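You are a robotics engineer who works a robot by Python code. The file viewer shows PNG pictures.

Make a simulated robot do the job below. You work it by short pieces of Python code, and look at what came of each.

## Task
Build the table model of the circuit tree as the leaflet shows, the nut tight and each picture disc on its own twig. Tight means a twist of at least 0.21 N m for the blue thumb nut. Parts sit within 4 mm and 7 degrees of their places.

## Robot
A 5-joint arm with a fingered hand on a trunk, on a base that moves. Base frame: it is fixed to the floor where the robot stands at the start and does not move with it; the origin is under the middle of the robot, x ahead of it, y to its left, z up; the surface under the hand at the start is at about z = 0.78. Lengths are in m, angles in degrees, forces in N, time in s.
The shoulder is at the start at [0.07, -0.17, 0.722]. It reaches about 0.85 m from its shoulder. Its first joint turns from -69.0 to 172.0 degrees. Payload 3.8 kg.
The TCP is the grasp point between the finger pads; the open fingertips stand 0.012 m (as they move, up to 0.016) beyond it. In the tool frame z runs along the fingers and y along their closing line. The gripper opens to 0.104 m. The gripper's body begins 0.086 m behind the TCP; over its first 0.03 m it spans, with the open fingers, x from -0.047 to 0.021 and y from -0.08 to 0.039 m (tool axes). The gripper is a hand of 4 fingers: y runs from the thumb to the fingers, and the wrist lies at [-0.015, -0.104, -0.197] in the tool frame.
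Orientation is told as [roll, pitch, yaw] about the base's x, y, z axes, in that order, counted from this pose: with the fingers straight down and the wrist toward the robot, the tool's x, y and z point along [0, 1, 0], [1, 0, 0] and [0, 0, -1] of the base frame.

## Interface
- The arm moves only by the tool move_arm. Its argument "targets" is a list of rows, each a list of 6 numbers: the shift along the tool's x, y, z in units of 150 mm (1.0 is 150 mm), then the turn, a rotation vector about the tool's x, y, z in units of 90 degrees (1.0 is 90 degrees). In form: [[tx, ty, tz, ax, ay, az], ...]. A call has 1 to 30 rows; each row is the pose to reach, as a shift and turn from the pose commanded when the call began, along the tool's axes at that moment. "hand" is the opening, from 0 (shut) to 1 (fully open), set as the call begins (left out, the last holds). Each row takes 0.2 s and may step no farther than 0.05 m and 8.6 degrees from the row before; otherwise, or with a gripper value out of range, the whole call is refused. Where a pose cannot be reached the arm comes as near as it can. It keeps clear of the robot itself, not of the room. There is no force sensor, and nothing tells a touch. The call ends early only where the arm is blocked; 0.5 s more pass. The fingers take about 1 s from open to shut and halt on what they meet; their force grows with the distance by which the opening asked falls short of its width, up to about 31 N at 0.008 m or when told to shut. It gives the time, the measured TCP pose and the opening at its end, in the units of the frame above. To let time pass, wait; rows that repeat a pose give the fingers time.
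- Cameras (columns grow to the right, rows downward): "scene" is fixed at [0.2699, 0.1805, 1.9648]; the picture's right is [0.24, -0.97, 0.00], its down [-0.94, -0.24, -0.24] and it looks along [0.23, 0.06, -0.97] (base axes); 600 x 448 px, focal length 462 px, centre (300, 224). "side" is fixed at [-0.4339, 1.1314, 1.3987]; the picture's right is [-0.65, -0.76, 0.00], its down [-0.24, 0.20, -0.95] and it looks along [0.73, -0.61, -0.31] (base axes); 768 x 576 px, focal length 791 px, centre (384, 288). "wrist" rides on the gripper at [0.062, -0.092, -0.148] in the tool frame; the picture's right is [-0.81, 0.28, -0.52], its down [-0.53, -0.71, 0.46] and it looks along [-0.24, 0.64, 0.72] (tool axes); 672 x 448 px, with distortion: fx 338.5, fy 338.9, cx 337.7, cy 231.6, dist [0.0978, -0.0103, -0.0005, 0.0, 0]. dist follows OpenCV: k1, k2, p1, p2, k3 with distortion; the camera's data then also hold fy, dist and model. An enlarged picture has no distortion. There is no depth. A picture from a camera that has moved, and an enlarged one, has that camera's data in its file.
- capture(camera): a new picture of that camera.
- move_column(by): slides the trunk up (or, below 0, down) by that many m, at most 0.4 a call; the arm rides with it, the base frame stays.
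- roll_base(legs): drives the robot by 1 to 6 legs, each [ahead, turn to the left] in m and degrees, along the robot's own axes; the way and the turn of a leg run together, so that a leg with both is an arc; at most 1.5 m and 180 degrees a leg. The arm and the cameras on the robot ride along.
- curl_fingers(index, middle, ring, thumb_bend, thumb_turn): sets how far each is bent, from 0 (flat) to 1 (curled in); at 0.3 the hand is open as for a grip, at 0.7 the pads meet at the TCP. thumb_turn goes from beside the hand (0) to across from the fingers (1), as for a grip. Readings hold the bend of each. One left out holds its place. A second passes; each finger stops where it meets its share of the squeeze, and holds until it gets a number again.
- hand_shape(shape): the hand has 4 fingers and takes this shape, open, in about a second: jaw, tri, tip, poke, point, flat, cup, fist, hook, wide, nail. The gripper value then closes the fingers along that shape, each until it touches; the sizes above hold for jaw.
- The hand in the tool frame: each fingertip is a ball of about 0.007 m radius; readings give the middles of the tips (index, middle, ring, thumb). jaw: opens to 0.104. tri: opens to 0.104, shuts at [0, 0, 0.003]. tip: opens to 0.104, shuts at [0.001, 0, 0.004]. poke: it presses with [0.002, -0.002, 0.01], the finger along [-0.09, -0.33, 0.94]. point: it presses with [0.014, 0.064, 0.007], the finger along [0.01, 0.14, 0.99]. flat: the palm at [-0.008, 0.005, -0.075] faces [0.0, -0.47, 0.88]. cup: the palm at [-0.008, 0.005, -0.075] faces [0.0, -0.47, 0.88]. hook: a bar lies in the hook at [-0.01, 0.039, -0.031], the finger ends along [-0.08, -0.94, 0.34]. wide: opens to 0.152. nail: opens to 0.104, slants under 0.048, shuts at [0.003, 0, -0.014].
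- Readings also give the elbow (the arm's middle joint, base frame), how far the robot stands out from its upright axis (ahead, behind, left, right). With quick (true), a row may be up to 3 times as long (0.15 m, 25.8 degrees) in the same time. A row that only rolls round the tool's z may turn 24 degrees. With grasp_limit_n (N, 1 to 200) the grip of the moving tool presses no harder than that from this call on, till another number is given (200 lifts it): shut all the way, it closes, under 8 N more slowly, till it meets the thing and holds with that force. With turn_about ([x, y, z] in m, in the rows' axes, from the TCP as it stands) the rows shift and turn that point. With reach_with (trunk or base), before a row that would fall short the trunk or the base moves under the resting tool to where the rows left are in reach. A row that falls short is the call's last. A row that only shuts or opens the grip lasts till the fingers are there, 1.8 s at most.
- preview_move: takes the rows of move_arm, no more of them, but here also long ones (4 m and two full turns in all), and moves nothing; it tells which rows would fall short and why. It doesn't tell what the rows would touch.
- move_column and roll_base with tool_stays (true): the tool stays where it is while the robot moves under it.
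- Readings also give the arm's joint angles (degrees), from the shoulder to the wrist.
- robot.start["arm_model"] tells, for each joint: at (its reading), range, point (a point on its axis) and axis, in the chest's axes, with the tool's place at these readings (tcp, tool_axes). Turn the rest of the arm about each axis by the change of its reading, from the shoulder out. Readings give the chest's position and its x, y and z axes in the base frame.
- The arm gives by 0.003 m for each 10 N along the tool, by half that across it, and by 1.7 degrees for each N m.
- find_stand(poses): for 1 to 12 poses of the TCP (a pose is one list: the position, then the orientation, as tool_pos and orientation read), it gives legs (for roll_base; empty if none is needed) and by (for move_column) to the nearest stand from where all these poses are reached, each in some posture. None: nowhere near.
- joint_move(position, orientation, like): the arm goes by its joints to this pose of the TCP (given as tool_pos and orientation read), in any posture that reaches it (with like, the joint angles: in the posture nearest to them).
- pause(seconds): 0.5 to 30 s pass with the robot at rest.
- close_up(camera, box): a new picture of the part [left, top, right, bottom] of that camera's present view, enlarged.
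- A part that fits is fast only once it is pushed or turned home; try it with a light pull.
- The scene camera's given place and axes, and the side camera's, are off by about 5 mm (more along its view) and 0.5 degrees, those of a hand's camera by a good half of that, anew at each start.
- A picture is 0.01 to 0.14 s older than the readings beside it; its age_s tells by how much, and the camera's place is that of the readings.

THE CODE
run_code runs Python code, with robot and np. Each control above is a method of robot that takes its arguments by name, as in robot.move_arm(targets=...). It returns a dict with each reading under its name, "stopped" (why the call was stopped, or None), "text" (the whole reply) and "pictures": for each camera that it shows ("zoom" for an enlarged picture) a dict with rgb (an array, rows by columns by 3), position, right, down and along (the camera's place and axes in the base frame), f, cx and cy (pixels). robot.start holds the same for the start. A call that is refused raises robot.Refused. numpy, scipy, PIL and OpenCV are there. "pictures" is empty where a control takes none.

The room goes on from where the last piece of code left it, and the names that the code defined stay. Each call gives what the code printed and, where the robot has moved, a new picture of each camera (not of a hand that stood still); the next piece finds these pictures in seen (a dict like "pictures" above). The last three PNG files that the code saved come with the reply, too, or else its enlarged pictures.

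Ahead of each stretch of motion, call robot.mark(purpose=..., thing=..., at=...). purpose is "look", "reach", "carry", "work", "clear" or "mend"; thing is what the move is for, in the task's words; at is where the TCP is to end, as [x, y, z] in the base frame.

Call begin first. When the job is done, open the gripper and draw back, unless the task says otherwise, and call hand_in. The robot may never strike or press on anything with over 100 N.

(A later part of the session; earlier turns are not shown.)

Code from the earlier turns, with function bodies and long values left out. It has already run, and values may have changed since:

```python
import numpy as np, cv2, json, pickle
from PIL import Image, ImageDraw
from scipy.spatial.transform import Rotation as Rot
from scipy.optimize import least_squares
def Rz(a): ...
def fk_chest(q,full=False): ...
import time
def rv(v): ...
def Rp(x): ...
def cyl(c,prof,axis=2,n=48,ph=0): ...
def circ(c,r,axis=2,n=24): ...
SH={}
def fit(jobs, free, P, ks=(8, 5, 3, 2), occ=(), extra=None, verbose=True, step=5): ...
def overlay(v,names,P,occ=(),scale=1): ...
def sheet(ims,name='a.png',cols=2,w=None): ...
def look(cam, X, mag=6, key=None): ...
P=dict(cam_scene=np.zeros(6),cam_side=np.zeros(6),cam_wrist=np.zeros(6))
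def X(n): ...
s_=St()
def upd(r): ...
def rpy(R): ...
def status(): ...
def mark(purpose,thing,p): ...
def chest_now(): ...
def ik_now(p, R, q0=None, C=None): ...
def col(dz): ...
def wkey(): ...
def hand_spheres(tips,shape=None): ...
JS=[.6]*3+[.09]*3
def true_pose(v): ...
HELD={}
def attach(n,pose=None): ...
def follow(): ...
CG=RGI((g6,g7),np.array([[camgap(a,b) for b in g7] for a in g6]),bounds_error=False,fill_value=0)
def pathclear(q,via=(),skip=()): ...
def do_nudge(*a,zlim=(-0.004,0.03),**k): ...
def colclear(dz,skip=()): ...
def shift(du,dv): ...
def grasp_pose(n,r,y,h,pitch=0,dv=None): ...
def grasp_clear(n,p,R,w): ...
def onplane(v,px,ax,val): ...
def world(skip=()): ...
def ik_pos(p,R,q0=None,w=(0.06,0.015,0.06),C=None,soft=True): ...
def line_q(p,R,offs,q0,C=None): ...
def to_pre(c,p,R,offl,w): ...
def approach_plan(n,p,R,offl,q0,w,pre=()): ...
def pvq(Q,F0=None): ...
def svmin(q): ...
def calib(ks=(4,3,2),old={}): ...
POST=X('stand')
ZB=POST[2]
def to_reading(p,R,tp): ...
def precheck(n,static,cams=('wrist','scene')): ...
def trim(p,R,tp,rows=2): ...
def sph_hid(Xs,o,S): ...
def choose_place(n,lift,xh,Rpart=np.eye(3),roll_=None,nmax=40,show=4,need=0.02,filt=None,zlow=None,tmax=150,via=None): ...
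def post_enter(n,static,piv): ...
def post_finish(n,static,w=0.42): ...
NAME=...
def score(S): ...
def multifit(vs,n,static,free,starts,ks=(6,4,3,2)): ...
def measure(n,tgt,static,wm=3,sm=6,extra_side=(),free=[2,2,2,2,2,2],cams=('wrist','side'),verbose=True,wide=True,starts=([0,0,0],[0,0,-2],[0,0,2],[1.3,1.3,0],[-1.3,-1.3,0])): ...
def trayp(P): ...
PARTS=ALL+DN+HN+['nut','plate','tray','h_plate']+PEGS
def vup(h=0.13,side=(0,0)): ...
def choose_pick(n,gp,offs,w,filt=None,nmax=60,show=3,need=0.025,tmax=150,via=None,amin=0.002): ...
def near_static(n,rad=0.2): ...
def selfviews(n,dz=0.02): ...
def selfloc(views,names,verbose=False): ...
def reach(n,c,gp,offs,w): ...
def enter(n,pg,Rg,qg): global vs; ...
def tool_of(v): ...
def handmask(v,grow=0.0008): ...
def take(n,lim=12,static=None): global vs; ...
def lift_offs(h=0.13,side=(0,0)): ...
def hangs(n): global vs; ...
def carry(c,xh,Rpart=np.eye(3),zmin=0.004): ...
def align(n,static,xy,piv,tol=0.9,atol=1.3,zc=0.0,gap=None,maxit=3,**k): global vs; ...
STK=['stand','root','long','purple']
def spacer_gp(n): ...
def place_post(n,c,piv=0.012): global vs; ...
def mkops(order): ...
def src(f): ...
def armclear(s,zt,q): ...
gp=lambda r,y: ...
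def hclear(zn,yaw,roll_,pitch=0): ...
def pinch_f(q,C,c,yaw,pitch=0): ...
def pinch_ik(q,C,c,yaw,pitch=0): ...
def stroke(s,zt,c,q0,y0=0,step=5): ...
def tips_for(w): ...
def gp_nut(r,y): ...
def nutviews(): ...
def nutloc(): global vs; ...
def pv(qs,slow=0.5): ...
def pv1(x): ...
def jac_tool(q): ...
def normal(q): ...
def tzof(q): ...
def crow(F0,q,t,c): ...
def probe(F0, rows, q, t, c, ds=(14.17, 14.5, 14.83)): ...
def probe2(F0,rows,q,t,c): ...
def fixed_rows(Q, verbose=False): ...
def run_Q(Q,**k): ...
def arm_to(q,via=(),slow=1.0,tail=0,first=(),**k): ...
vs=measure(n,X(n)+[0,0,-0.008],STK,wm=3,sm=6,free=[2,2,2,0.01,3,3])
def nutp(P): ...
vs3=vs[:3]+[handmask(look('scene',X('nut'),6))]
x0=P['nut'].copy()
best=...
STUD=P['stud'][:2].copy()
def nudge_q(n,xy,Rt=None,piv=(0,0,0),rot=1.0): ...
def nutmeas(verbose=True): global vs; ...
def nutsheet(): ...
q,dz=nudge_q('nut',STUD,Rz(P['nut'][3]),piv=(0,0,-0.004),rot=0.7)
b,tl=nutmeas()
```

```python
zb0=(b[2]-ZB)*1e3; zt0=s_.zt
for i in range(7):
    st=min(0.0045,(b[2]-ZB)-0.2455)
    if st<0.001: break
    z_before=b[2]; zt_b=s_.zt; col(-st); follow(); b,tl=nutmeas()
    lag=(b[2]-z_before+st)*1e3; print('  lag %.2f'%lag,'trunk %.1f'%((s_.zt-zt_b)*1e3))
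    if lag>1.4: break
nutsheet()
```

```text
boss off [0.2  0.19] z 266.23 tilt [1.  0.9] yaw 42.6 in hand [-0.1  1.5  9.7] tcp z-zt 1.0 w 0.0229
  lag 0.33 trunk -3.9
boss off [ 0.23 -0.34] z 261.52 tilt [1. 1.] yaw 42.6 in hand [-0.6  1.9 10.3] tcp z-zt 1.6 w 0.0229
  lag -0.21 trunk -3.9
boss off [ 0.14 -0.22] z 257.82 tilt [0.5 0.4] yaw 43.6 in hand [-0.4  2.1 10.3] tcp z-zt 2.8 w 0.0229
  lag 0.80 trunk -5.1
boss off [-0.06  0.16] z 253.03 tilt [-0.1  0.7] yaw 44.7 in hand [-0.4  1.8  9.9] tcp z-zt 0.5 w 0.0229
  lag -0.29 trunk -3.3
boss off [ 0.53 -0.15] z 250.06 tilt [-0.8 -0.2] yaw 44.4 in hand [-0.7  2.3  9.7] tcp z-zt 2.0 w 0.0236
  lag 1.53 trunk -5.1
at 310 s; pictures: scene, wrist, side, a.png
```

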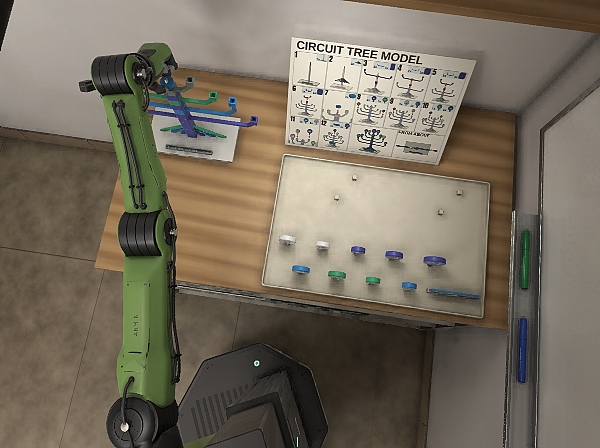

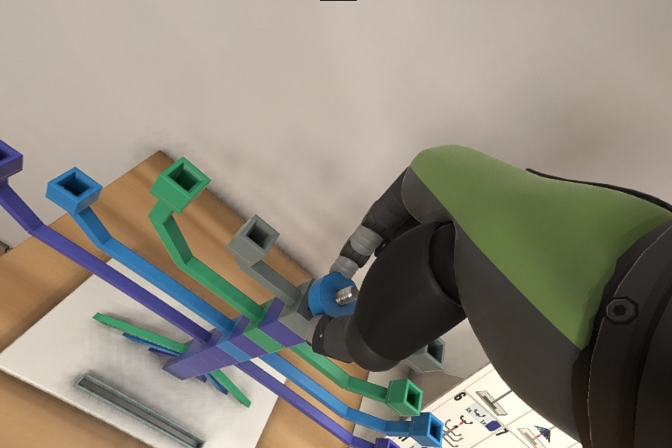

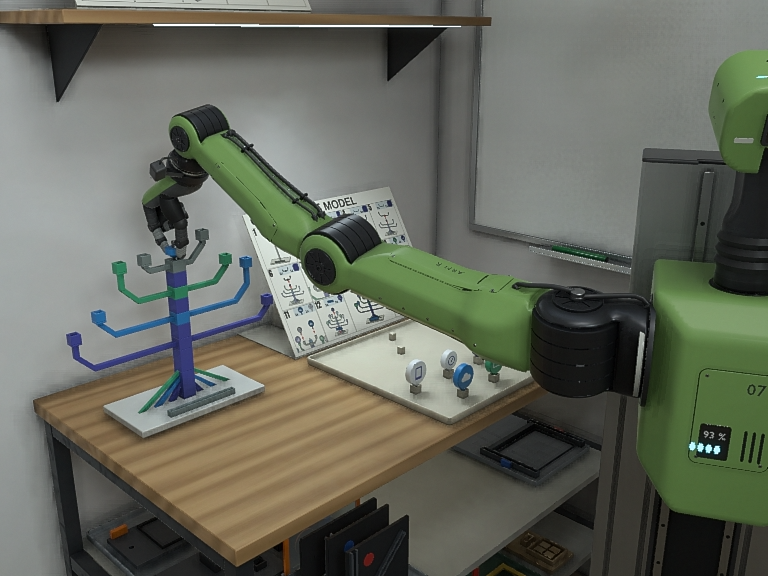

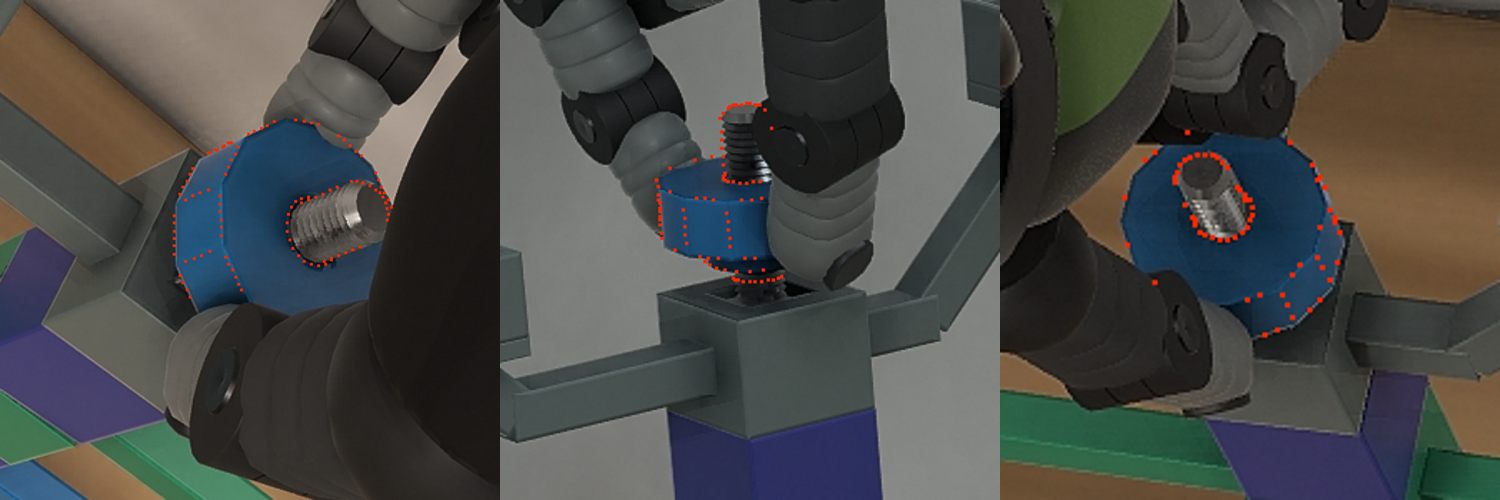

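```python
TCn=np.array([-0.0004,0.0019,0.0042]); TC=TCn
Cn=chest_now(); a_,b_=fk_chest(s_.q); cN=Cn[0]+Cn[1]@(a_+b_@TCn); f0,R0_=pinch_f(s_.q,Cn,cN,0); print(f0,rpy(R0_),cN-POST)
def trace(q0,C,c,yaws,pitch=0,dz=None):
    q=np.array(q0); out=[]
    for i,y in enumerate(yaws):
        qn,R,ok=pinch_ik(q,C,c+[0,0,0 if dz is None else dz[i]],y,pitch if np.isscalar(pitch) else pitch[i])
        if not ok: break
        q=qn; out.append((y,q,rpy(R)[0]))
    return out
HSn=hand_spheres(np.array([[0.0002,0.026,0.0042],[-0.0075,-0.003,-0.047],[-0.0246,-0.0038,-0.055],[0,-0.026,0.0036]])); O=world(('nut',))
for ys in (np.arange(4,-46,-5),np.arange(4,70,5)):
    for y,q,r in trace(s_.q,Cn,cN,ys,f0[4]): print(y,np.round(q,1),'roll %.1f'%r,'clear %.1f'%hclear(0.255,y,r),'CG %.3f'%CG([q[3:5]])[0])
```

```text
[-0.      0.      0.      4.8052 -0.5571] [-8.0843 -0.5571  4.8052] [0.0003 0.0024 0.2594]
4 [ 78.9 108.2  34.6 -91.2   4.5] roll -7.9 clear 7.8 CG 0.091
4 [ 78.9 108.2  34.6 -91.2   4.5] roll -7.9 clear 7.8 CG 0.091
9 [ 81.3 108.   36.2 -91.2  -1.3] roll -9.2 clear 7.8 CG 0.090
14 [ 83.6 107.8  37.6 -91.2  -7.1] roll -10.6 clear 7.8 CG 0.088
19 [ 85.9 107.5  39.1 -91.3 -13.1] roll -12.1 clear 7.5 CG 0.085
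24 [ 88.3 107.2  40.5 -91.5 -19. ] roll -13.7 clear 6.9 CG 0.082
29 [ 90.7 106.9  42.  -91.7 -25.1] roll -15.3 clear 6.2 CG 0.078
34 [ 93.2 106.5  43.6 -92.  -31.2] roll -17.0 clear 5.6 CG 0.073
39 [ 95.8 106.2  45.1 -92.4 -37.4] roll -18.8 clear 5.3 CG 0.068
44 [ 98.5 105.7  46.7 -92.9 -43.7] roll -20.6 clear 5.2 CG 0.063
49 [101.3 105.3  48.3 -93.4 -50.1] roll -22.5 clear 5.3 CG 0.057
54 [104.1 104.8  49.9 -94.1 -56.5] roll -24.5 clear 4.3 CG 0.052
59 [107.1 104.3  51.5 -94.8 -63.2] roll -26.7 clear 2.3 CG 0.047
64 [110.3 103.7  53.2 -95.5 -69.9] roll -29.0 clear 1.3 CG 0.043
69 [113.6 103.1  54.9 -96.4 -76.8] roll -31.5 clear 0.6 CG 0.041
at 310 s; pictures: none, as the robot has not moved
```

```python
def pinch_soft(q0,C,c,yaw,pitch0=0,wq=0.02,wr=0.0,r0=0):
    def f(q):
        e,R=pinch_f(q,C,c,yaw,pitch0); return np.r_[e[:3]*10,e[3]*3,e[4]*0.5,(q-q0)*wq,(rpy(R)[0]-r0)*wr]
    q=least_squares(f,q0,x_scale=5).x; e,R=pinch_f(q,C,c,yaw,0); return q,e,R
for wr in (0.0,0.1):
    q=s_.q.copy()
    for y in np.arange(4,-56,-5):
        q,e,R=pinch_soft(q,Cn,cN,y,wr=wr,r0=-8); r=rpy(R)[0]; print(y,np.round(q,1),'roll %.1f pitch %.1f'%(r,e[4]),'clear %.1f'%hclear(0.255,y,r,e[4]),'CG %.3f'%CG([q[3:5]])[0],np.round(np.abs(e[:4]).max(),2))
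```

```text
4 [ 74.  107.9  31.6 -90.4   4.4] roll -12.7 pitch -0.2 clear 7.8 CG 0.091 0.0
-1 [ 76.4 108.4  33.1 -91.3  10.3] roll -6.8 pitch -0.6 clear 7.7 CG 0.091 0.0
-6 [ 80.8 108.9  35.7 -92.5  16.2] roll 0.9 pitch -0.1 clear 7.5 CG 0.092 0.0
-11 [ 77.  108.9  33.3 -92.5  21.9] roll 0.6 pitch 0.0 clear 7.6 CG 0.092 0.0
-16 [ 73.8 108.9  31.3 -92.7  27.5] roll 0.8 pitch 0.0 clear 7.7 CG 0.092 0.0
-21 [ 71.4 108.9  29.8 -93.   33.1] roll 1.7 pitch 0.0 clear 7.1 CG 0.092 0.0
-26 [ 69.3 108.9  28.5 -93.4  38.7] roll 3.0 pitch 0.0 clear 4.4 CG 0.092 0.0
-31 [ 67.4 108.8  27.3 -93.8  44.4] roll 4.3 pitch 0.0 clear 2.6 CG 0.092 0.0
-36 [ 65.6 108.7  26.2 -94.3  50. ] roll 5.8 pitch 0.0 clear 1.3 CG 0.092 0.0
-41 [ 63.8 108.6  25.2 -94.9  55.6] roll 7.3 pitch 0.0 clear 0.1 CG 0.092 0.0
-46 [ 62.1 108.4  24.2 -95.5  61.2] roll 9.0 pitch 0.0 clear -0.9 CG 0.091 0.0
-51 [ 60.4 108.2  23.2 -96.1  66.9] roll 10.7 pitch 0.0 clear -1.4 CG 0.091 0.0
4 [ 77.9 108.2  34.  -91.    4.5] roll -8.9 pitch -0.5 clear 7.8 CG 0.091 0.0
-1 [ 75.5 108.3  32.5 -91.1  10.3] roll -7.7 pitch -0.6 clear 7.8 CG 0.091 0.0
-6 [ 73.9 108.4  31.5 -91.4  16. ] roll -5.8 pitch -0.8 clear 7.6 CG 0.092 0.0
-11 [ 72.5 108.6  30.6 -91.7  21.7] roll -3.8 pitch -0.8 clear 7.6 CG 0.092 0.0
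-16 [ 71.  108.7  29.6 -92.1  27.4] roll -1.9 pitch -0.8 clear 7.6 CG 0.092 0.0
-21 [ 69.4 108.7  28.6 -92.6  33. ] roll -0.1 pitch -0.7 clear 7.7 CG 0.092 0.0
-26 [ 67.8 108.7  27.6 -93.   38.7] roll 1.6 pitch -0.7 clear 5.9 CG 0.092 0.0
-31 [ 66.1 108.7  26.6 -93.6  44.3] roll 3.3 pitch -0.7 clear 3.8 CG 0.092 0.0
-36 [ 64.5 108.6  25.6 -94.1  49.9] roll 5.0 pitch -0.6 clear 2.3 CG 0.092 0.01
-41 [ 62.9 108.5  24.7 -94.7  55.6] roll 6.7 pitch -0.6 clear 0.9 CG 0.092 0.01
-46 [ 61.3 108.3  23.7 -95.3  61.2] roll 8.5 pitch -0.6 clear -0.2 CG 0.091 0.01
-51 [ 59.8 108.1  22.8 -96.   66.9] roll 10.4 pitch -0.5 clear -0.9 CG 0.091 0.01
at 310 s; pictures: none, as the robot has not moved
```

```python
for wr,r0 in ((0.3,-8),(0.3,-14)):
  print('wr',wr,r0)
  for ys in (np.arange(0,-71,-10),np.arange(10,71,10)):
    q=s_.q.copy()
    for y in ys:
        q,e,R=pinch_soft(q,Cn,cN,y,wr=wr,r0=r0,wq=0.003); r=rpy(R)[0]; print(y,np.round(q,1),'roll %.1f pitch %.1f'%(r,e[4]),'clear %.1f'%hclear(0.255,y,r,e[4]),'CG %.3f'%CG([q[3:5]])[0],np.round(np.abs(e[:4]).max(),2))
```

```text
wr 0.3 -8
0 [ 75.9 108.3  32.8 -91.1   9.1] roll -8.0 pitch -0.6 clear 7.8 CG 0.091 0.0
-10 [ 69.6 108.2  28.8 -91.1  20.5] roll -7.2 pitch -1.4 clear 7.7 CG 0.092 0.01
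-20 [ 64.7 108.1  25.9 -91.5  31.8] roll -4.9 pitch -2.6 clear 7.7 CG 0.092 0.02
-30 [ 61.2 108.   23.7 -92.3  43.1] roll -1.3 pitch -3.5 clear 6.5 CG 0.092 0.03
-40 [ 58.4 107.8  22.1 -93.5  54.3] roll 3.0 pitch -3.9 clear 5.4 CG 0.092 0.05
-50 [ 55.9 107.5  20.8 -94.9  65.6] roll 7.6 pitch -3.8 clear 2.9 CG 0.091 0.07
-60 [ 53.7 107.1  19.6 -96.4  77. ] roll 12.6 pitch -3.3 clear 5.4 CG 0.091 0.1
-70 [ 51.6 106.6  18.5 -97.9  88.7] roll 17.8 pitch -2.3 clear 1.5 CG 0.091 0.13
10 [ 82.8 108.   37.1 -91.3  -2.4] roll -8.5 pitch -0.8 clear 7.8 CG 0.089 0.0
20 [ 89.1 107.5  41.  -91.6 -14.3] roll -10.0 pitch -1.6 clear 7.8 CG 0.084 0.01
30 [ 94.6 106.8  44.4 -92.  -26.4] roll -13.0 pitch -2.5 clear 6.9 CG 0.077 0.02
40 [ 99.8 105.9  47.5 -92.7 -38.8] roll -16.8 pitch -2.9 clear 5.7 CG 0.067 0.04
50 [104.8 105.   50.3 -93.6 -51.6] roll -21.3 pitch -3.0 clear 5.6 CG 0.056 0.06
60 [109.9 103.9  53.1 -94.9 -64.7] roll -26.3 pitch -2.5 clear 1.9 CG 0.046 0.09
70 [115.3 102.9  55.8 -96.5 -78.3] roll -31.8 pitch -1.6 clear -0.0 CG 0.041 0.13
wr 0.3 -14
0 [ 69.8 107.7  29.1 -90.    8.9] roll -14.0 pitch -0.6 clear 7.8 CG 0.091 0.0
-10 [ 64.2 107.6  25.7 -90.   20.4] roll -12.3 pitch -2.5 clear 7.9 CG 0.092 0.02
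-20 [ 60.6 107.6  23.5 -90.6  31.8] roll -8.5 pitch -4.2 clear 7.8 CG 0.092 0.04
-30 [ 58.2 107.6  22.1 -91.7  43.1] roll -3.7 pitch -5.1 clear 6.0 CG 0.092 0.06
-40 [ 56.2 107.5  21.  -93.   54.3] roll 1.5 pitch -5.4 clear 5.0 CG 0.092 0.08
-50 [ 54.5 107.3  20.  -94.6  65.6] roll 6.8 pitch -5.0 clear 4.2 CG 0.091 0.1
-60 [ 52.8 107.   19.1 -96.2  77. ] roll 12.2 pitch -4.1 clear 6.0 CG 0.091 0.13
-70 [ 51.1 106.5  18.3 -97.8  88.7] roll 17.7 pitch -2.8 clear 1.9 CG 0.091 0.17
10 [ 77.2 107.7  33.7 -90.5  -2.6] roll -13.8 pitch 0.3 clear 7.7 CG 0.089 0.0
20 [ 84.7 107.4  38.4 -91.1 -14.3] roll -13.9 pitch 0.1 clear 7.3 CG 0.085 0.0
30 [ 91.5 106.8  42.5 -91.8 -26.3] roll -15.4 pitch -0.7 clear 6.3 CG 0.077 0.0
40 [ 97.6 106.   46.2 -92.6 -38.7] roll -18.2 pitch -1.5 clear 5.7 CG 0.067 0.02
50 [103.4 105.1  49.5 -93.6 -51.4] roll -22.1 pitch -1.8 clear 6.0 CG 0.056 0.04
60 [109.1 104.   52.6 -94.9 -64.6] roll -26.6 pitch -1.8 clear 1.9 CG 0.046 0.06
70 [114.9 102.9  55.6 -96.5 -78.2] roll -31.9 pitch -1.2 clear 0.1 CG 0.041 0.1
at 310 s; pictures: none, as the robot has not moved
```

```python
def stroke_Q(q0,c,y0,y1,dz=0,step=6.5,r0=-8,ease=True):
    C=chest_now(); m=int(np.ceil(abs(y1-y0)/step)); w_=np.r_[0.5,np.ones(m-1),0.5] if ease else np.ones(m); tt=np.cumsum(w_)/w_.sum(); Q=[np.array(q0)]
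    for t in tt: Q.append(pinch_soft(Q[-1],C,c+[0,0,dz*t],y0+(y1-y0)*t,wr=0.3,r0=r0,wq=0.003)[0])
    return Q
def pivot_now():
    C=chest_now(); a,b=fk_chest(s_.q); R=C[1]@b; return C[0]+C[1]@a+R@TC,rpy(R)[2]
def standcheck():
    time.sleep(0.3); v=[handmask(look('side',POST+[0,0,0.03],4)),handmask(look('scene',POST+[-0.02,-0.02,0.0],4))]; x0=P['stand'].copy()
    sc=score(fit([(u,['stand']) for u in v],{'stand':[3,3,0.5,3,0.5,0.5]},P,ks=(6,4,2),occ=PARTS,verbose=False)); d=P['stand']-x0; P['stand']=x0; print('stand moved',np.round(d,2),'score %.0f'%sc); return d
standcheck()
mark('work',NAME['nut'],s_.p)
c,y0=pivot_now(); Q=stroke_Q(s_.q,c,y0,-40,dz=-0.0002); yaw_b=P['nut'][3]
r=run_Q(Q); print(r is not None); status()
P['nut'][3]=yaw_b-(y0+40); b,tl=nutmeas(); print('turned',yaw_b-P['nut'][3],'hand',y0-rpy(s_.R)[2]); standcheck(); nutsheet()
```

```text
stand moved [-0.24  0.07  0.11  0.11 -0.02  0.08] score 522
True
t 311.6 tcp [ 782.   526.2 1056. ] rpy [  3.   -3.7 -40.1] base [ -0.016   0.28  116.107] zt 1.0559 q [ 58.5 107.8  21.8 -93.3  54.3] w 0.0231 | fk err [ 0.2  0.9 -0.5] [-0.07 -0.05 -0.1 ]
boss off [ 0.46 -0.23] z 249.85 tilt [-0.1 -0.6] yaw 0.5 in hand [-1.3  2.5  9.4] tcp z-zt 0.6 w 0.0231
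turned 43.955326953192575 hand 44.85908334183114
stand moved [-0.22  0.06  0.1   0.09 -0.01  0.07] score 545
at 312 s; pictures: scene, wrist, side, a.png
```

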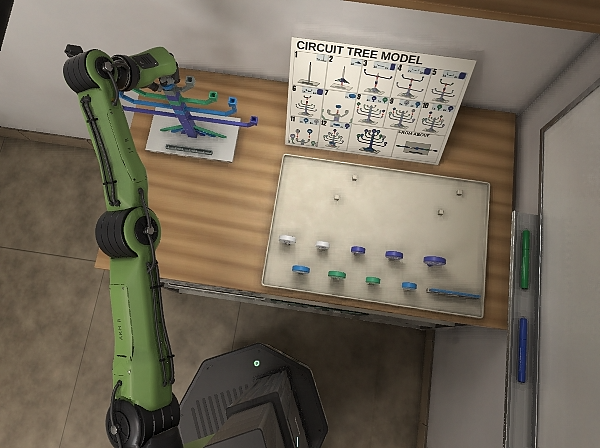

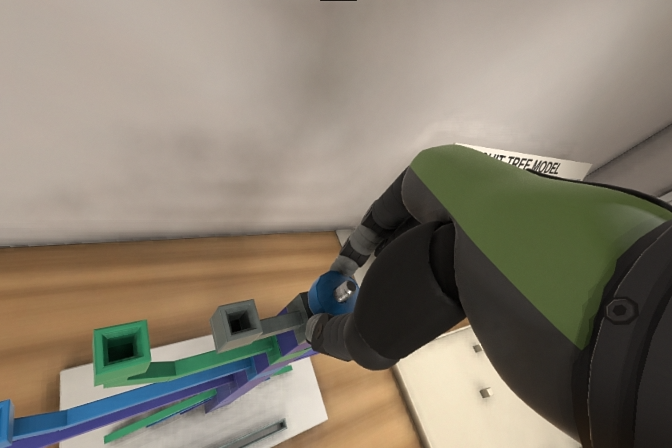

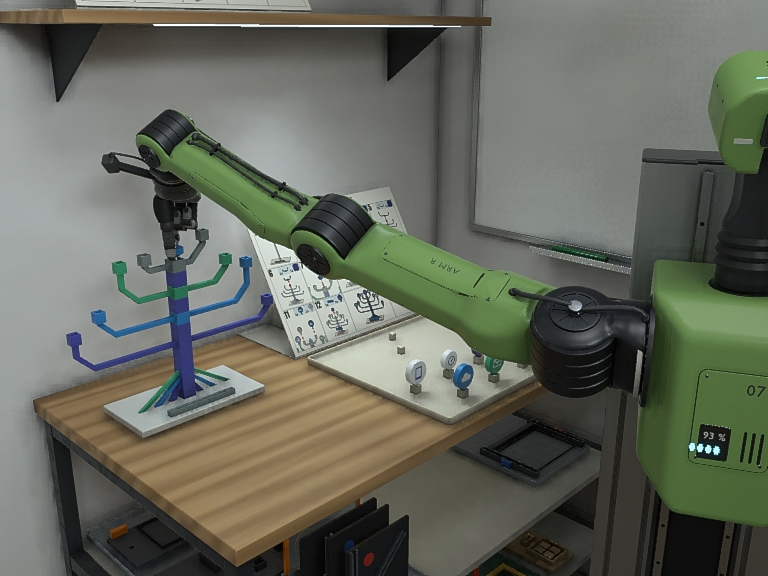

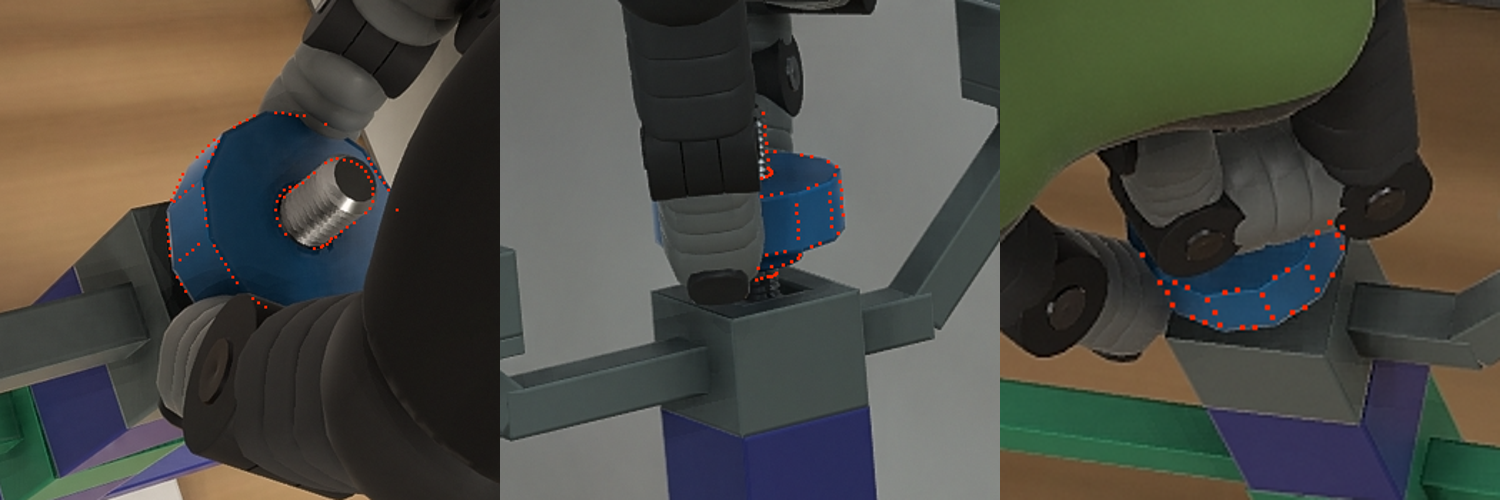

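```python
CH=(np.array(chest_now()[0]),np.array(chest_now()[1])); QC=Q[-1].copy()
TC=np.array([0,0.0012,0.0042])
def stroke_Q(q0,c,y0,y1,dz=0,step=7.2,r0=-8,c0=None):
    m=int(np.ceil(abs(y1-y0)/step)); w_=np.r_[0.5,np.ones(m-1),0.5]; tt=np.cumsum(w_)/w_.sum(); Q=[np.array(q0)]; c0=c if c0 is None else c0
    for t in tt: Q.append(pinch_soft(Q[-1],CH,c0+(c-c0)*min(1,3*t)+[0,0,dz*t],y0+(y1-y0)*t,wr=0.3,r0=r0,wq=0.003)[0])
    return Q
def cmd_pose(q): a,b=fk_chest(q); return CH[0]+CH[1]@a,CH[1]@b
def nut_in_tool():
    p,R=true_pose(vs[0]); return R.T@(X('nut')+Rp(P['nut'])@[0,0,0.005]-p)
def nutfix():
    global vs
    time.sleep(0.8); k=wkey(); t=X('nut')+[0,0,0.0]
    vs=[handmask(look('wrist',t,3,k)),handmask(look('side',t,6)),handmask(look('scene',t,6))]
    y0=P['nut'][3]; z0=P['nut'][2]; best=None
    for dy in (0,10,-10):
        P['nut']=np.r_[STUD,z0,y0+dy,0,0]; P['j_'+k]=np.zeros(6)
        sc=score(fit([(vs[0],['nut','stud','grey']),(vs[1],['nut']),(vs[2],['nut'])],{'nut':[0.3,0.3,1,8,0,0],'j_'+k:JS},P,ks=(6,4,3,2),occ=PARTS,verbose=False,step=3))
        if best is None or sc>best[0]: best=(sc,P['nut'].copy(),P['j_'+k].copy())
    P['nut'],P['j_'+k]=best[1:]; t=nut_in_tool()
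    print('  z %.2f yaw %.1f (expected %.1f) in tool'%(P['nut'][2]-4-ZB*1e3,P['nut'][3],y0),np.round(t*1e3,1),'w %.4f score %.0f'%(s_.w,best[0])); return t
HELD.clear(); t=nutfix()
p,R=cmd_pose(QC); c0=p+R@TC; cP=p+R@t; print(np.round((cP-c0)*1e3,1))
Q=stroke_Q(QC,cP+[0,0,0.0008],-40,50,c0=c0); Q=[QC]+Q
r=run_Q(Q,hand=0.37); QC=Q[-1]; status(); t=nutfix(); nutsheet()
```

```text
z 249.96 yaw 0.9 (expected 0.5) in tool [-1.1  2.7  4.3] w 0.0231 score 328
[ 0.4 -1.8 -0. ]
t 315.7 tcp [ 780.8  523.2 1056.3] rpy [-21.3  -3.3  50.2] base [ -0.015   0.28  116.11 ] zt 1.0554 q [105.3 105.   50.6 -93.7 -52.2] w 0.0374 | fk err [ 0.1  0.3 -0.9] [ 0.08 -0.02 -0.08]
  z 249.88 yaw -0.7 (expected 0.9) in tool [1.8 0.9 5.3] w 0.0374 score 221
at 316 s; pictures: scene, wrist, side, a.png
```

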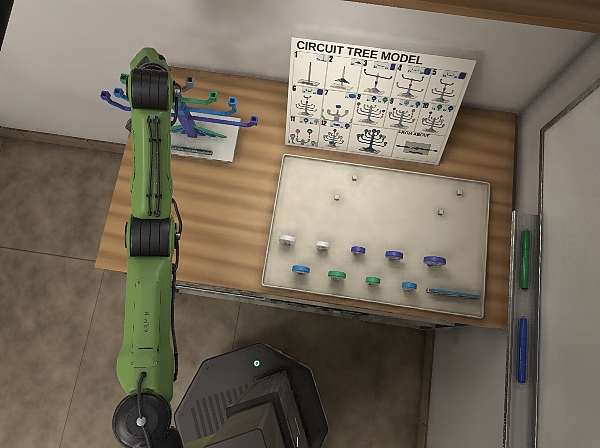

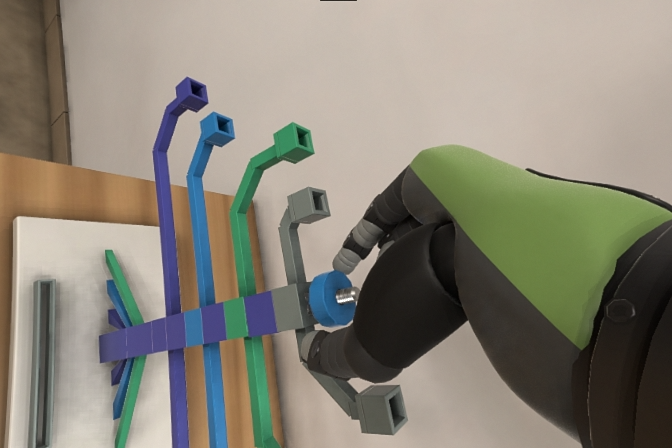

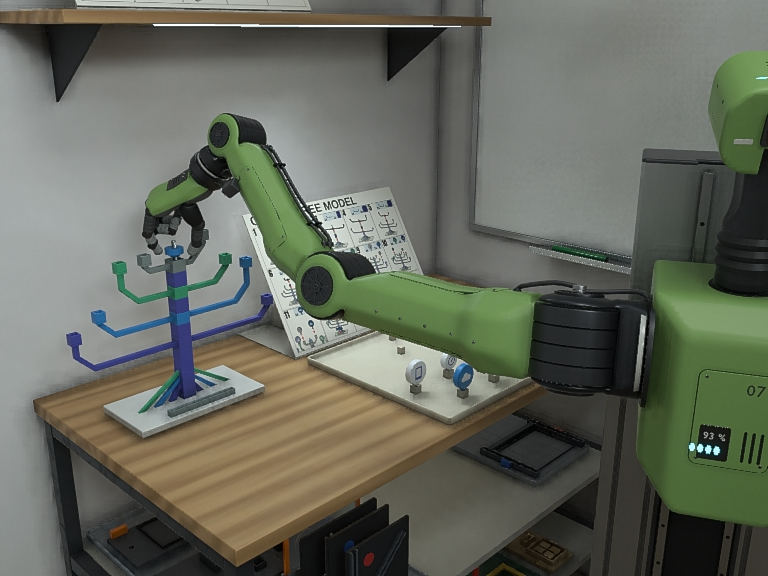

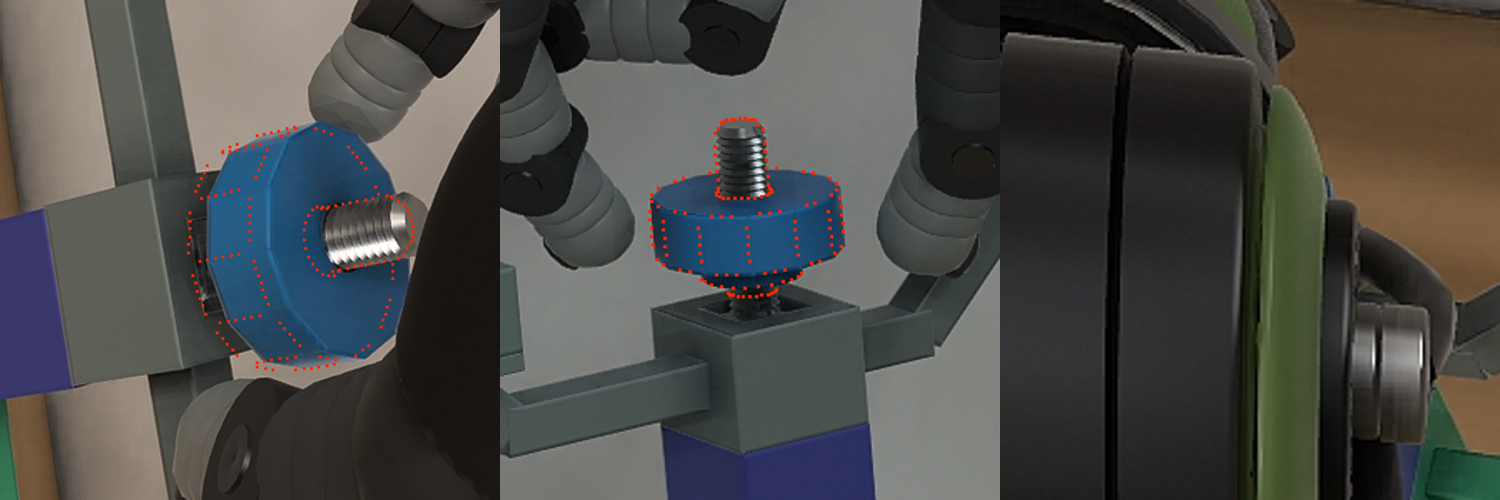

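```python
def nutfix(verbose=True,dys=(0,10,-10)):
    global vs
    time.sleep(0.8); k=wkey(); t=X('nut')+[0,0,0.0]
    vs=[handmask(look('wrist',t,3,k)),handmask(look('side',t,6))]
    y0=P['nut'][3]; z0=P['nut'][2]; best=None; jb=None
    for d in([0,0,0],[2,0,0],[-2,0,0],[0,2,0],[0,-2,0],[0,0,2],[0,0,-2]):
        P['j_'+k]=np.r_[d,0,0,0.]; P['nut']=np.r_[STUD,z0,y0,0,0]
        sc=score(fit([(vs[0],['nut','stud','grey','s3'])],{'j_'+k:[1.5]*3+[.09]*3,'nut':[0,0,0.5,0,0,0]},P,ks=(8,5,3,2),occ=PARTS,verbose=False,step=4))
        if jb is None or sc>jb[0]: jb=(sc,P['j_'+k].copy())
    for dy in dys:
        P['nut']=np.r_[STUD,z0,y0+dy,0,0]; P['j_'+k]=jb[1].copy()
        sc=score(fit([(vs[0],['nut','stud','grey']),(vs[1],['nut'])],{'nut':[0.3,0.3,1,8,0,0],'j_'+k:[1.5]*3+[.09]*3},P,ks=(6,4,3,2),occ=PARTS,verbose=False,step=3))
        if best is None or sc>best[0]: best=(sc,P['nut'].copy(),P['j_'+k].copy())
    P['nut'],P['j_'+k]=best[1:]; t=nut_in_tool(); P['nut'][3]=y0+(P['nut'][3]-y0+15)%30-15
    if verbose: print('  z %.2f yaw %.1f (expected %.1f) in tool'%(P['nut'][2]-4-ZB*1e3,P['nut'][3],y0),np.round(t*1e3,1),'w %.4f score %.0f'%(s_.w,best[0]))
    return t
def nutsheet(): sheet([overlay(v,['nut','stud'],P).crop(b).resize((500,500),Image.BICUBIC) for v,b in zip(vs[:2],[(150,50,500,400),(234,138,534,438)])],w=500,cols=2)
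t=nutfix(); nutsheet()
```

```text
z 249.94 yaw -2.7 (expected -0.7) in tool [0.6 1.5 3.4] w 0.0374 score 393
at 316 s; pictures: a.png
```

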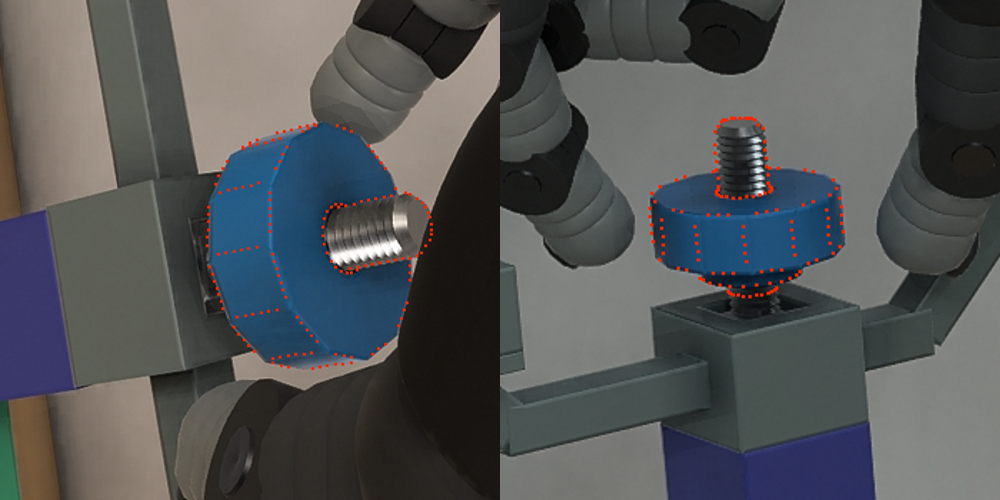

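```python
def turn(t,lim=9,dz=-0.0005,y1=-40,step=7.2):
    # pinch and turn clockwise about the nut's axis as it stands in the tool frame
    global QC,TC,cP
    p,R=cmd_pose(QC); y0=rpy(R)[2]; TC=np.array([0,0.0012,0.0042]); cP=p+R@t; c0=p+R@TC
    TC=t.copy(); Q=[QC]+stroke_Q(QC,cP,y0,y1,dz=dz,step=step)
    r=run_Q(Q,hand=0,grasp_limit_n=lim); assert r; QC=Q[-1]; P['nut'][3]-=y0-y1; cP=cP+[0,0,dz]; return y0-y1
def back(t,up=0.0003,y1=50,zt=0.0045):
    global QC,TC
    p,R=cmd_pose(QC); y0=rpy(R)[2]; TC=np.array([0,0.0012,zt]); c0=p+R@TC; c=p+R@t
    Q=[QC]+stroke_Q(QC,c+[0,0,up],y0,y1,c0=c0,step=7.6); r=run_Q(Q,hand=0.36); assert r; QC=Q[-1]
turn(t); t=nutfix(); im1=[overlay(v,['nut','stud'],P) for v in vs]; standcheck()
back(t); t=nutfix(); status()
sheet([im1[0].crop((150,50,500,400)).resize((500,500)),im1[1].crop((234,138,534,438)).resize((500,500))]+[overlay(v,['nut','stud'],P).crop(b).resize((500,500),Image.BICUBIC) for v,b in zip(vs[:2],[(150,50,500,400),(234,138,534,438)])],w=450,cols=4)
```

```text
z 249.66 yaw -105.7 (expected -92.6) in tool [0.3 1.1 3.1] w 0.0250 score 320
stand moved [-0.22  0.06  0.1   0.09 -0.01  0.07] score 548
  z 249.65 yaw -104.6 (expected -105.7) in tool [-0.3  0.9  4.3] w 0.0364 score 388
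t 322.5 tcp [ 781.1  522.9 1057. ] rpy [-21.74  -3.5   49.94] base [ -0.015   0.279 116.11 ] zt 1.0513 q [105.  104.9  51.1 -93.9 -51.8] w 0.0364 | fk err [0.7 0.1 0.1] [-0.1  -0.17 -0.11]
at 322 s; pictures: scene, wrist, side, a.png
```

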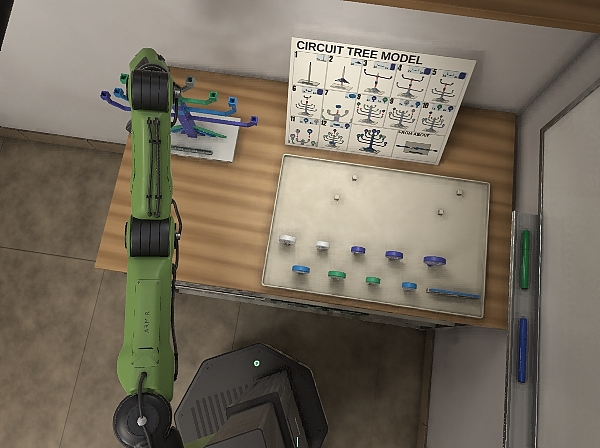

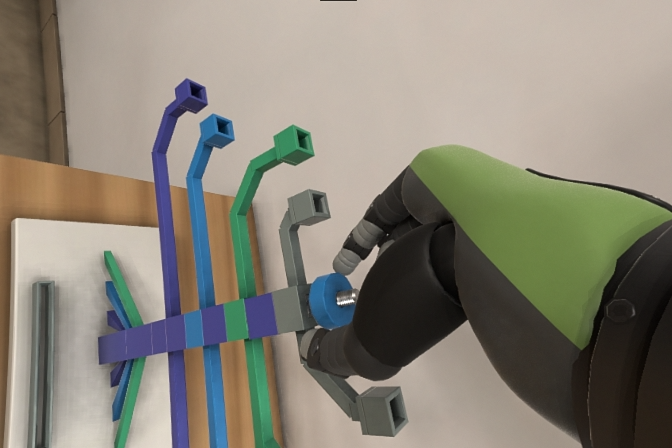

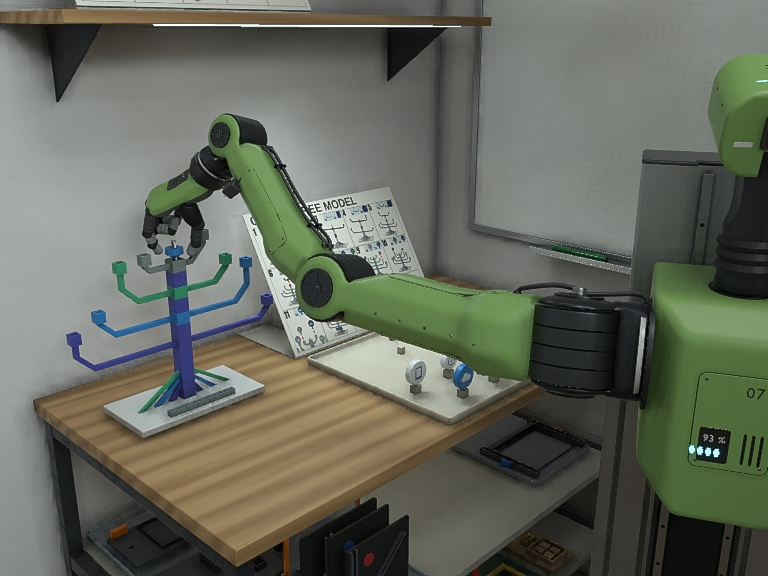

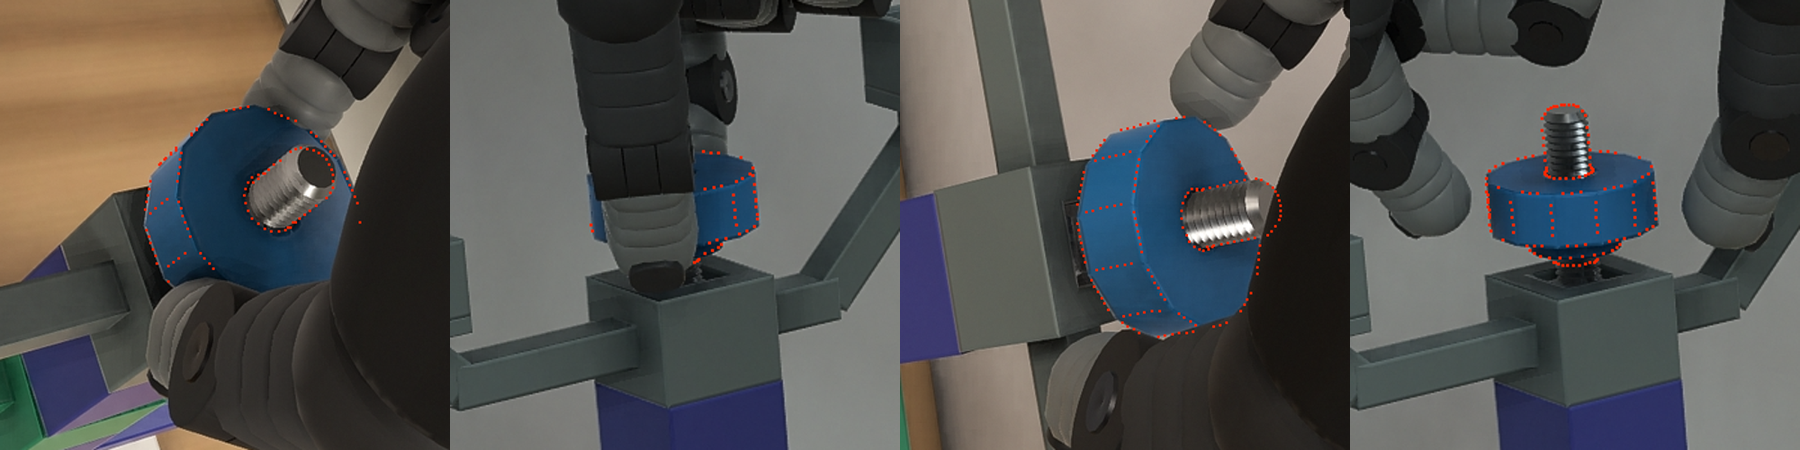

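```python
def run_Q(Q,**k):
    rows,c=fixed_rows(Q)
    if rows is None: return None
    if 'hand' in k and np.abs(np.array(Q[1])-np.array(Q[0])).max()<1e-9: rows[0]=[0.]*6
    r=upd(robot.move_arm(targets=rows,**k))
    if r.get('stopped') or any('out of reach' in kk for kk in r): raise RuntimeError(r['text'])
    return r
def sync():
    global CH,QC
    o,Rc=chest_now(); CH=(np.array(o),np.array(Rc)); QC=s_.q.copy()
NUTLOG=[]
def cycle(t,lim=9,y1=-43,y0=52):
    sync(); a=turn(t,lim=lim,dz=-0.0003,y1=y1); wc=s_.w
    back(t,up=0.0,y1=y0); t=nutfix(); NUTLOG.append((s_.t if hasattr(s_,'t') else 0,P['nut'][2]-4-ZB*1e3,P['nut'][3],wc,s_.zt)); print('   closed w',wc,'zt %.4f'%s_.zt,'rpy',np.round(rpy(s_.R),1)); return t
t0=time.time()
for i in range(3):
    t=cycle(t)
    if np.abs(t-[0,0.0012,0.0045]).max()>0.002: break
standcheck(); status(); nutsheet(); print(time.time()-t0)
```

```text
z 249.35 yaw -190.9 (expected -197.5) in tool [-0.3  0.9  3.9] w 0.0380 score 375
   closed w 0.0231 zt 1.0557 rpy [-22.5  -2.5  52.2]
  z 249.03 yaw -283.7 (expected -286.2) in tool [0.3 2.2 6.2] w 0.0392 score 395
   closed w 0.0225 zt 1.0564 rpy [-22.2  -2.9  51.7]
  z 248.74 yaw -373.3 (expected -378.5) in tool [0.1 2.  5. ] w 0.0378 score 390
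   closed w 0.0237 zt 1.0545 rpy [-22.1  -3.   52. ]
stand moved [-0.32  0.12  0.15  0.14 -0.02  0.09] score 494
t 348.6 tcp [ 780.6  522.  1057.1] rpy [-22.08  -3.03  52.02] base [ -0.015   0.28  116.11 ] zt 1.0545 q [106.4 104.8  51.2 -94.2 -54.5] w 0.0378 | fk err [ 0.7 -1.   1.5] [-0.19 -0.08 -0.1 ]
76.2032265663147
at 349 s; pictures: scene, wrist, side, a.png
```

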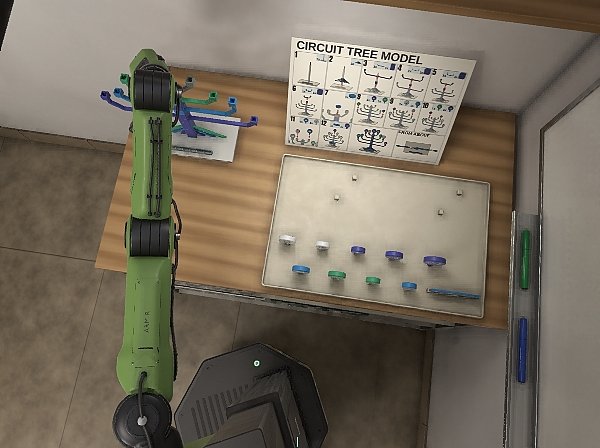

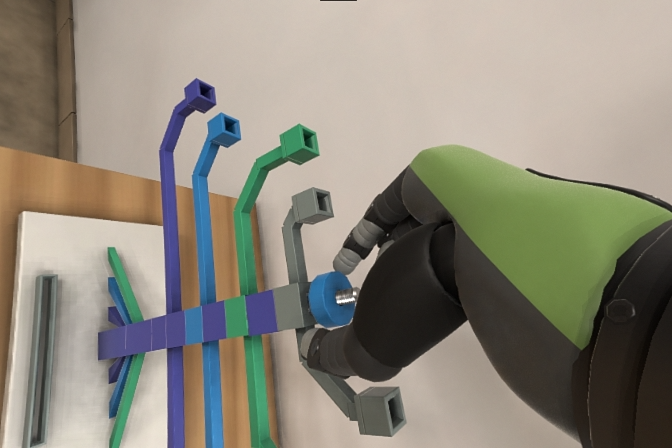

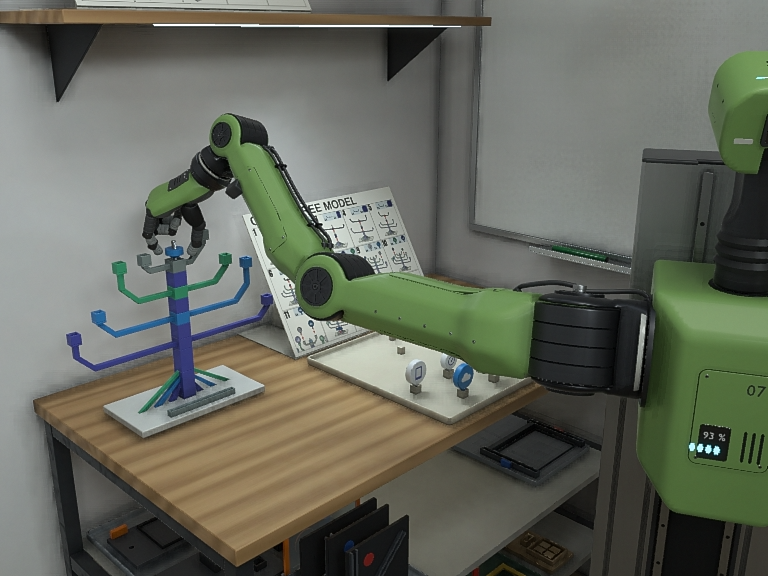

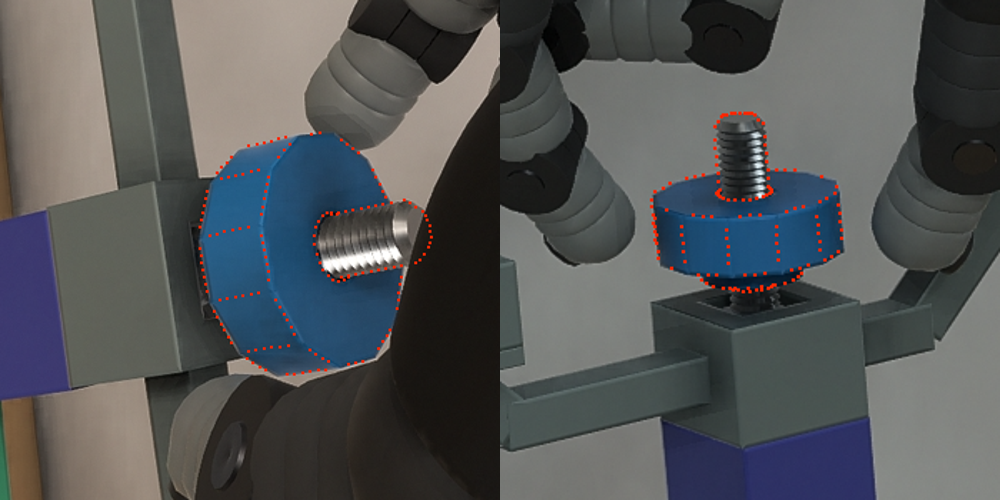

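```python
for i in range(7):
    zb=P['nut'][2]; t=cycle(t)
    if np.abs(t-[0,0.0012,0.0045]).max()>0.0025 or zb-P['nut'][2]<0.17: break
standcheck(); status(); nutsheet()
```

```text
z 248.37 yaw -461.4 (expected -468.3) in tool [0.1 0.5 3.3] w 0.0362 score 378
   closed w 0.0242 zt 1.0541 rpy [-22.2  -2.8  51.8]
  z 248.08 yaw -554.1 (expected -556.2) in tool [-0.3  1.6  5.1] w 0.0364 score 387
   closed w 0.0244 zt 1.0541 rpy [-22.3  -2.7  51.9]
  z 247.74 yaw -643.1 (expected -649.0) in tool [0.1 1.5 4.3] w 0.0381 score 374
   closed w 0.0236 zt 1.0523 rpy [-22.3  -3.4  52.2]
  z 247.45 yaw -734.3 (expected -738.3) in tool [1.  2.  5.5] w 0.0367 score 390
   closed w 0.0227 zt 1.0530 rpy [-22.7  -2.7  51.9]
  z 247.11 yaw -823.8 (expected -829.2) in tool [-0.4  2.6  4.4] w 0.0370 score 369
   closed w 0.0242 zt 1.0518 rpy [-22.2  -3.1  52.1]
  z 246.80 yaw -913.5 (expected -919.0) in tool [1.2 1.9 5.7] w 0.0386 score 390
   closed w 0.0257 zt 1.0554 rpy [-22.2  -2.7  52. ]
  z 246.48 yaw -1004.8 (expected -1008.5) in tool [-1.1  1.4  4.3] w 0.0362 score 360
   closed w 0.026 zt 1.0549 rpy [-21.5  -2.6  51.7]
stand moved [-0.34  0.11  0.15  0.14 -0.02  0.08] score 495
t 410.1 tcp [ 779.3  524.5 1053. ] rpy [-21.52  -2.56  51.68] base [ -0.014   0.28  116.11 ] zt 1.0549 q [105.9 104.9  50.4 -94.2 -53.8] w 0.0362 | fk err [-1.1  0.2  0.2] [-0.05 -0.13 -0.03]
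at 410 s; pictures: scene, wrist, side, a.png
```

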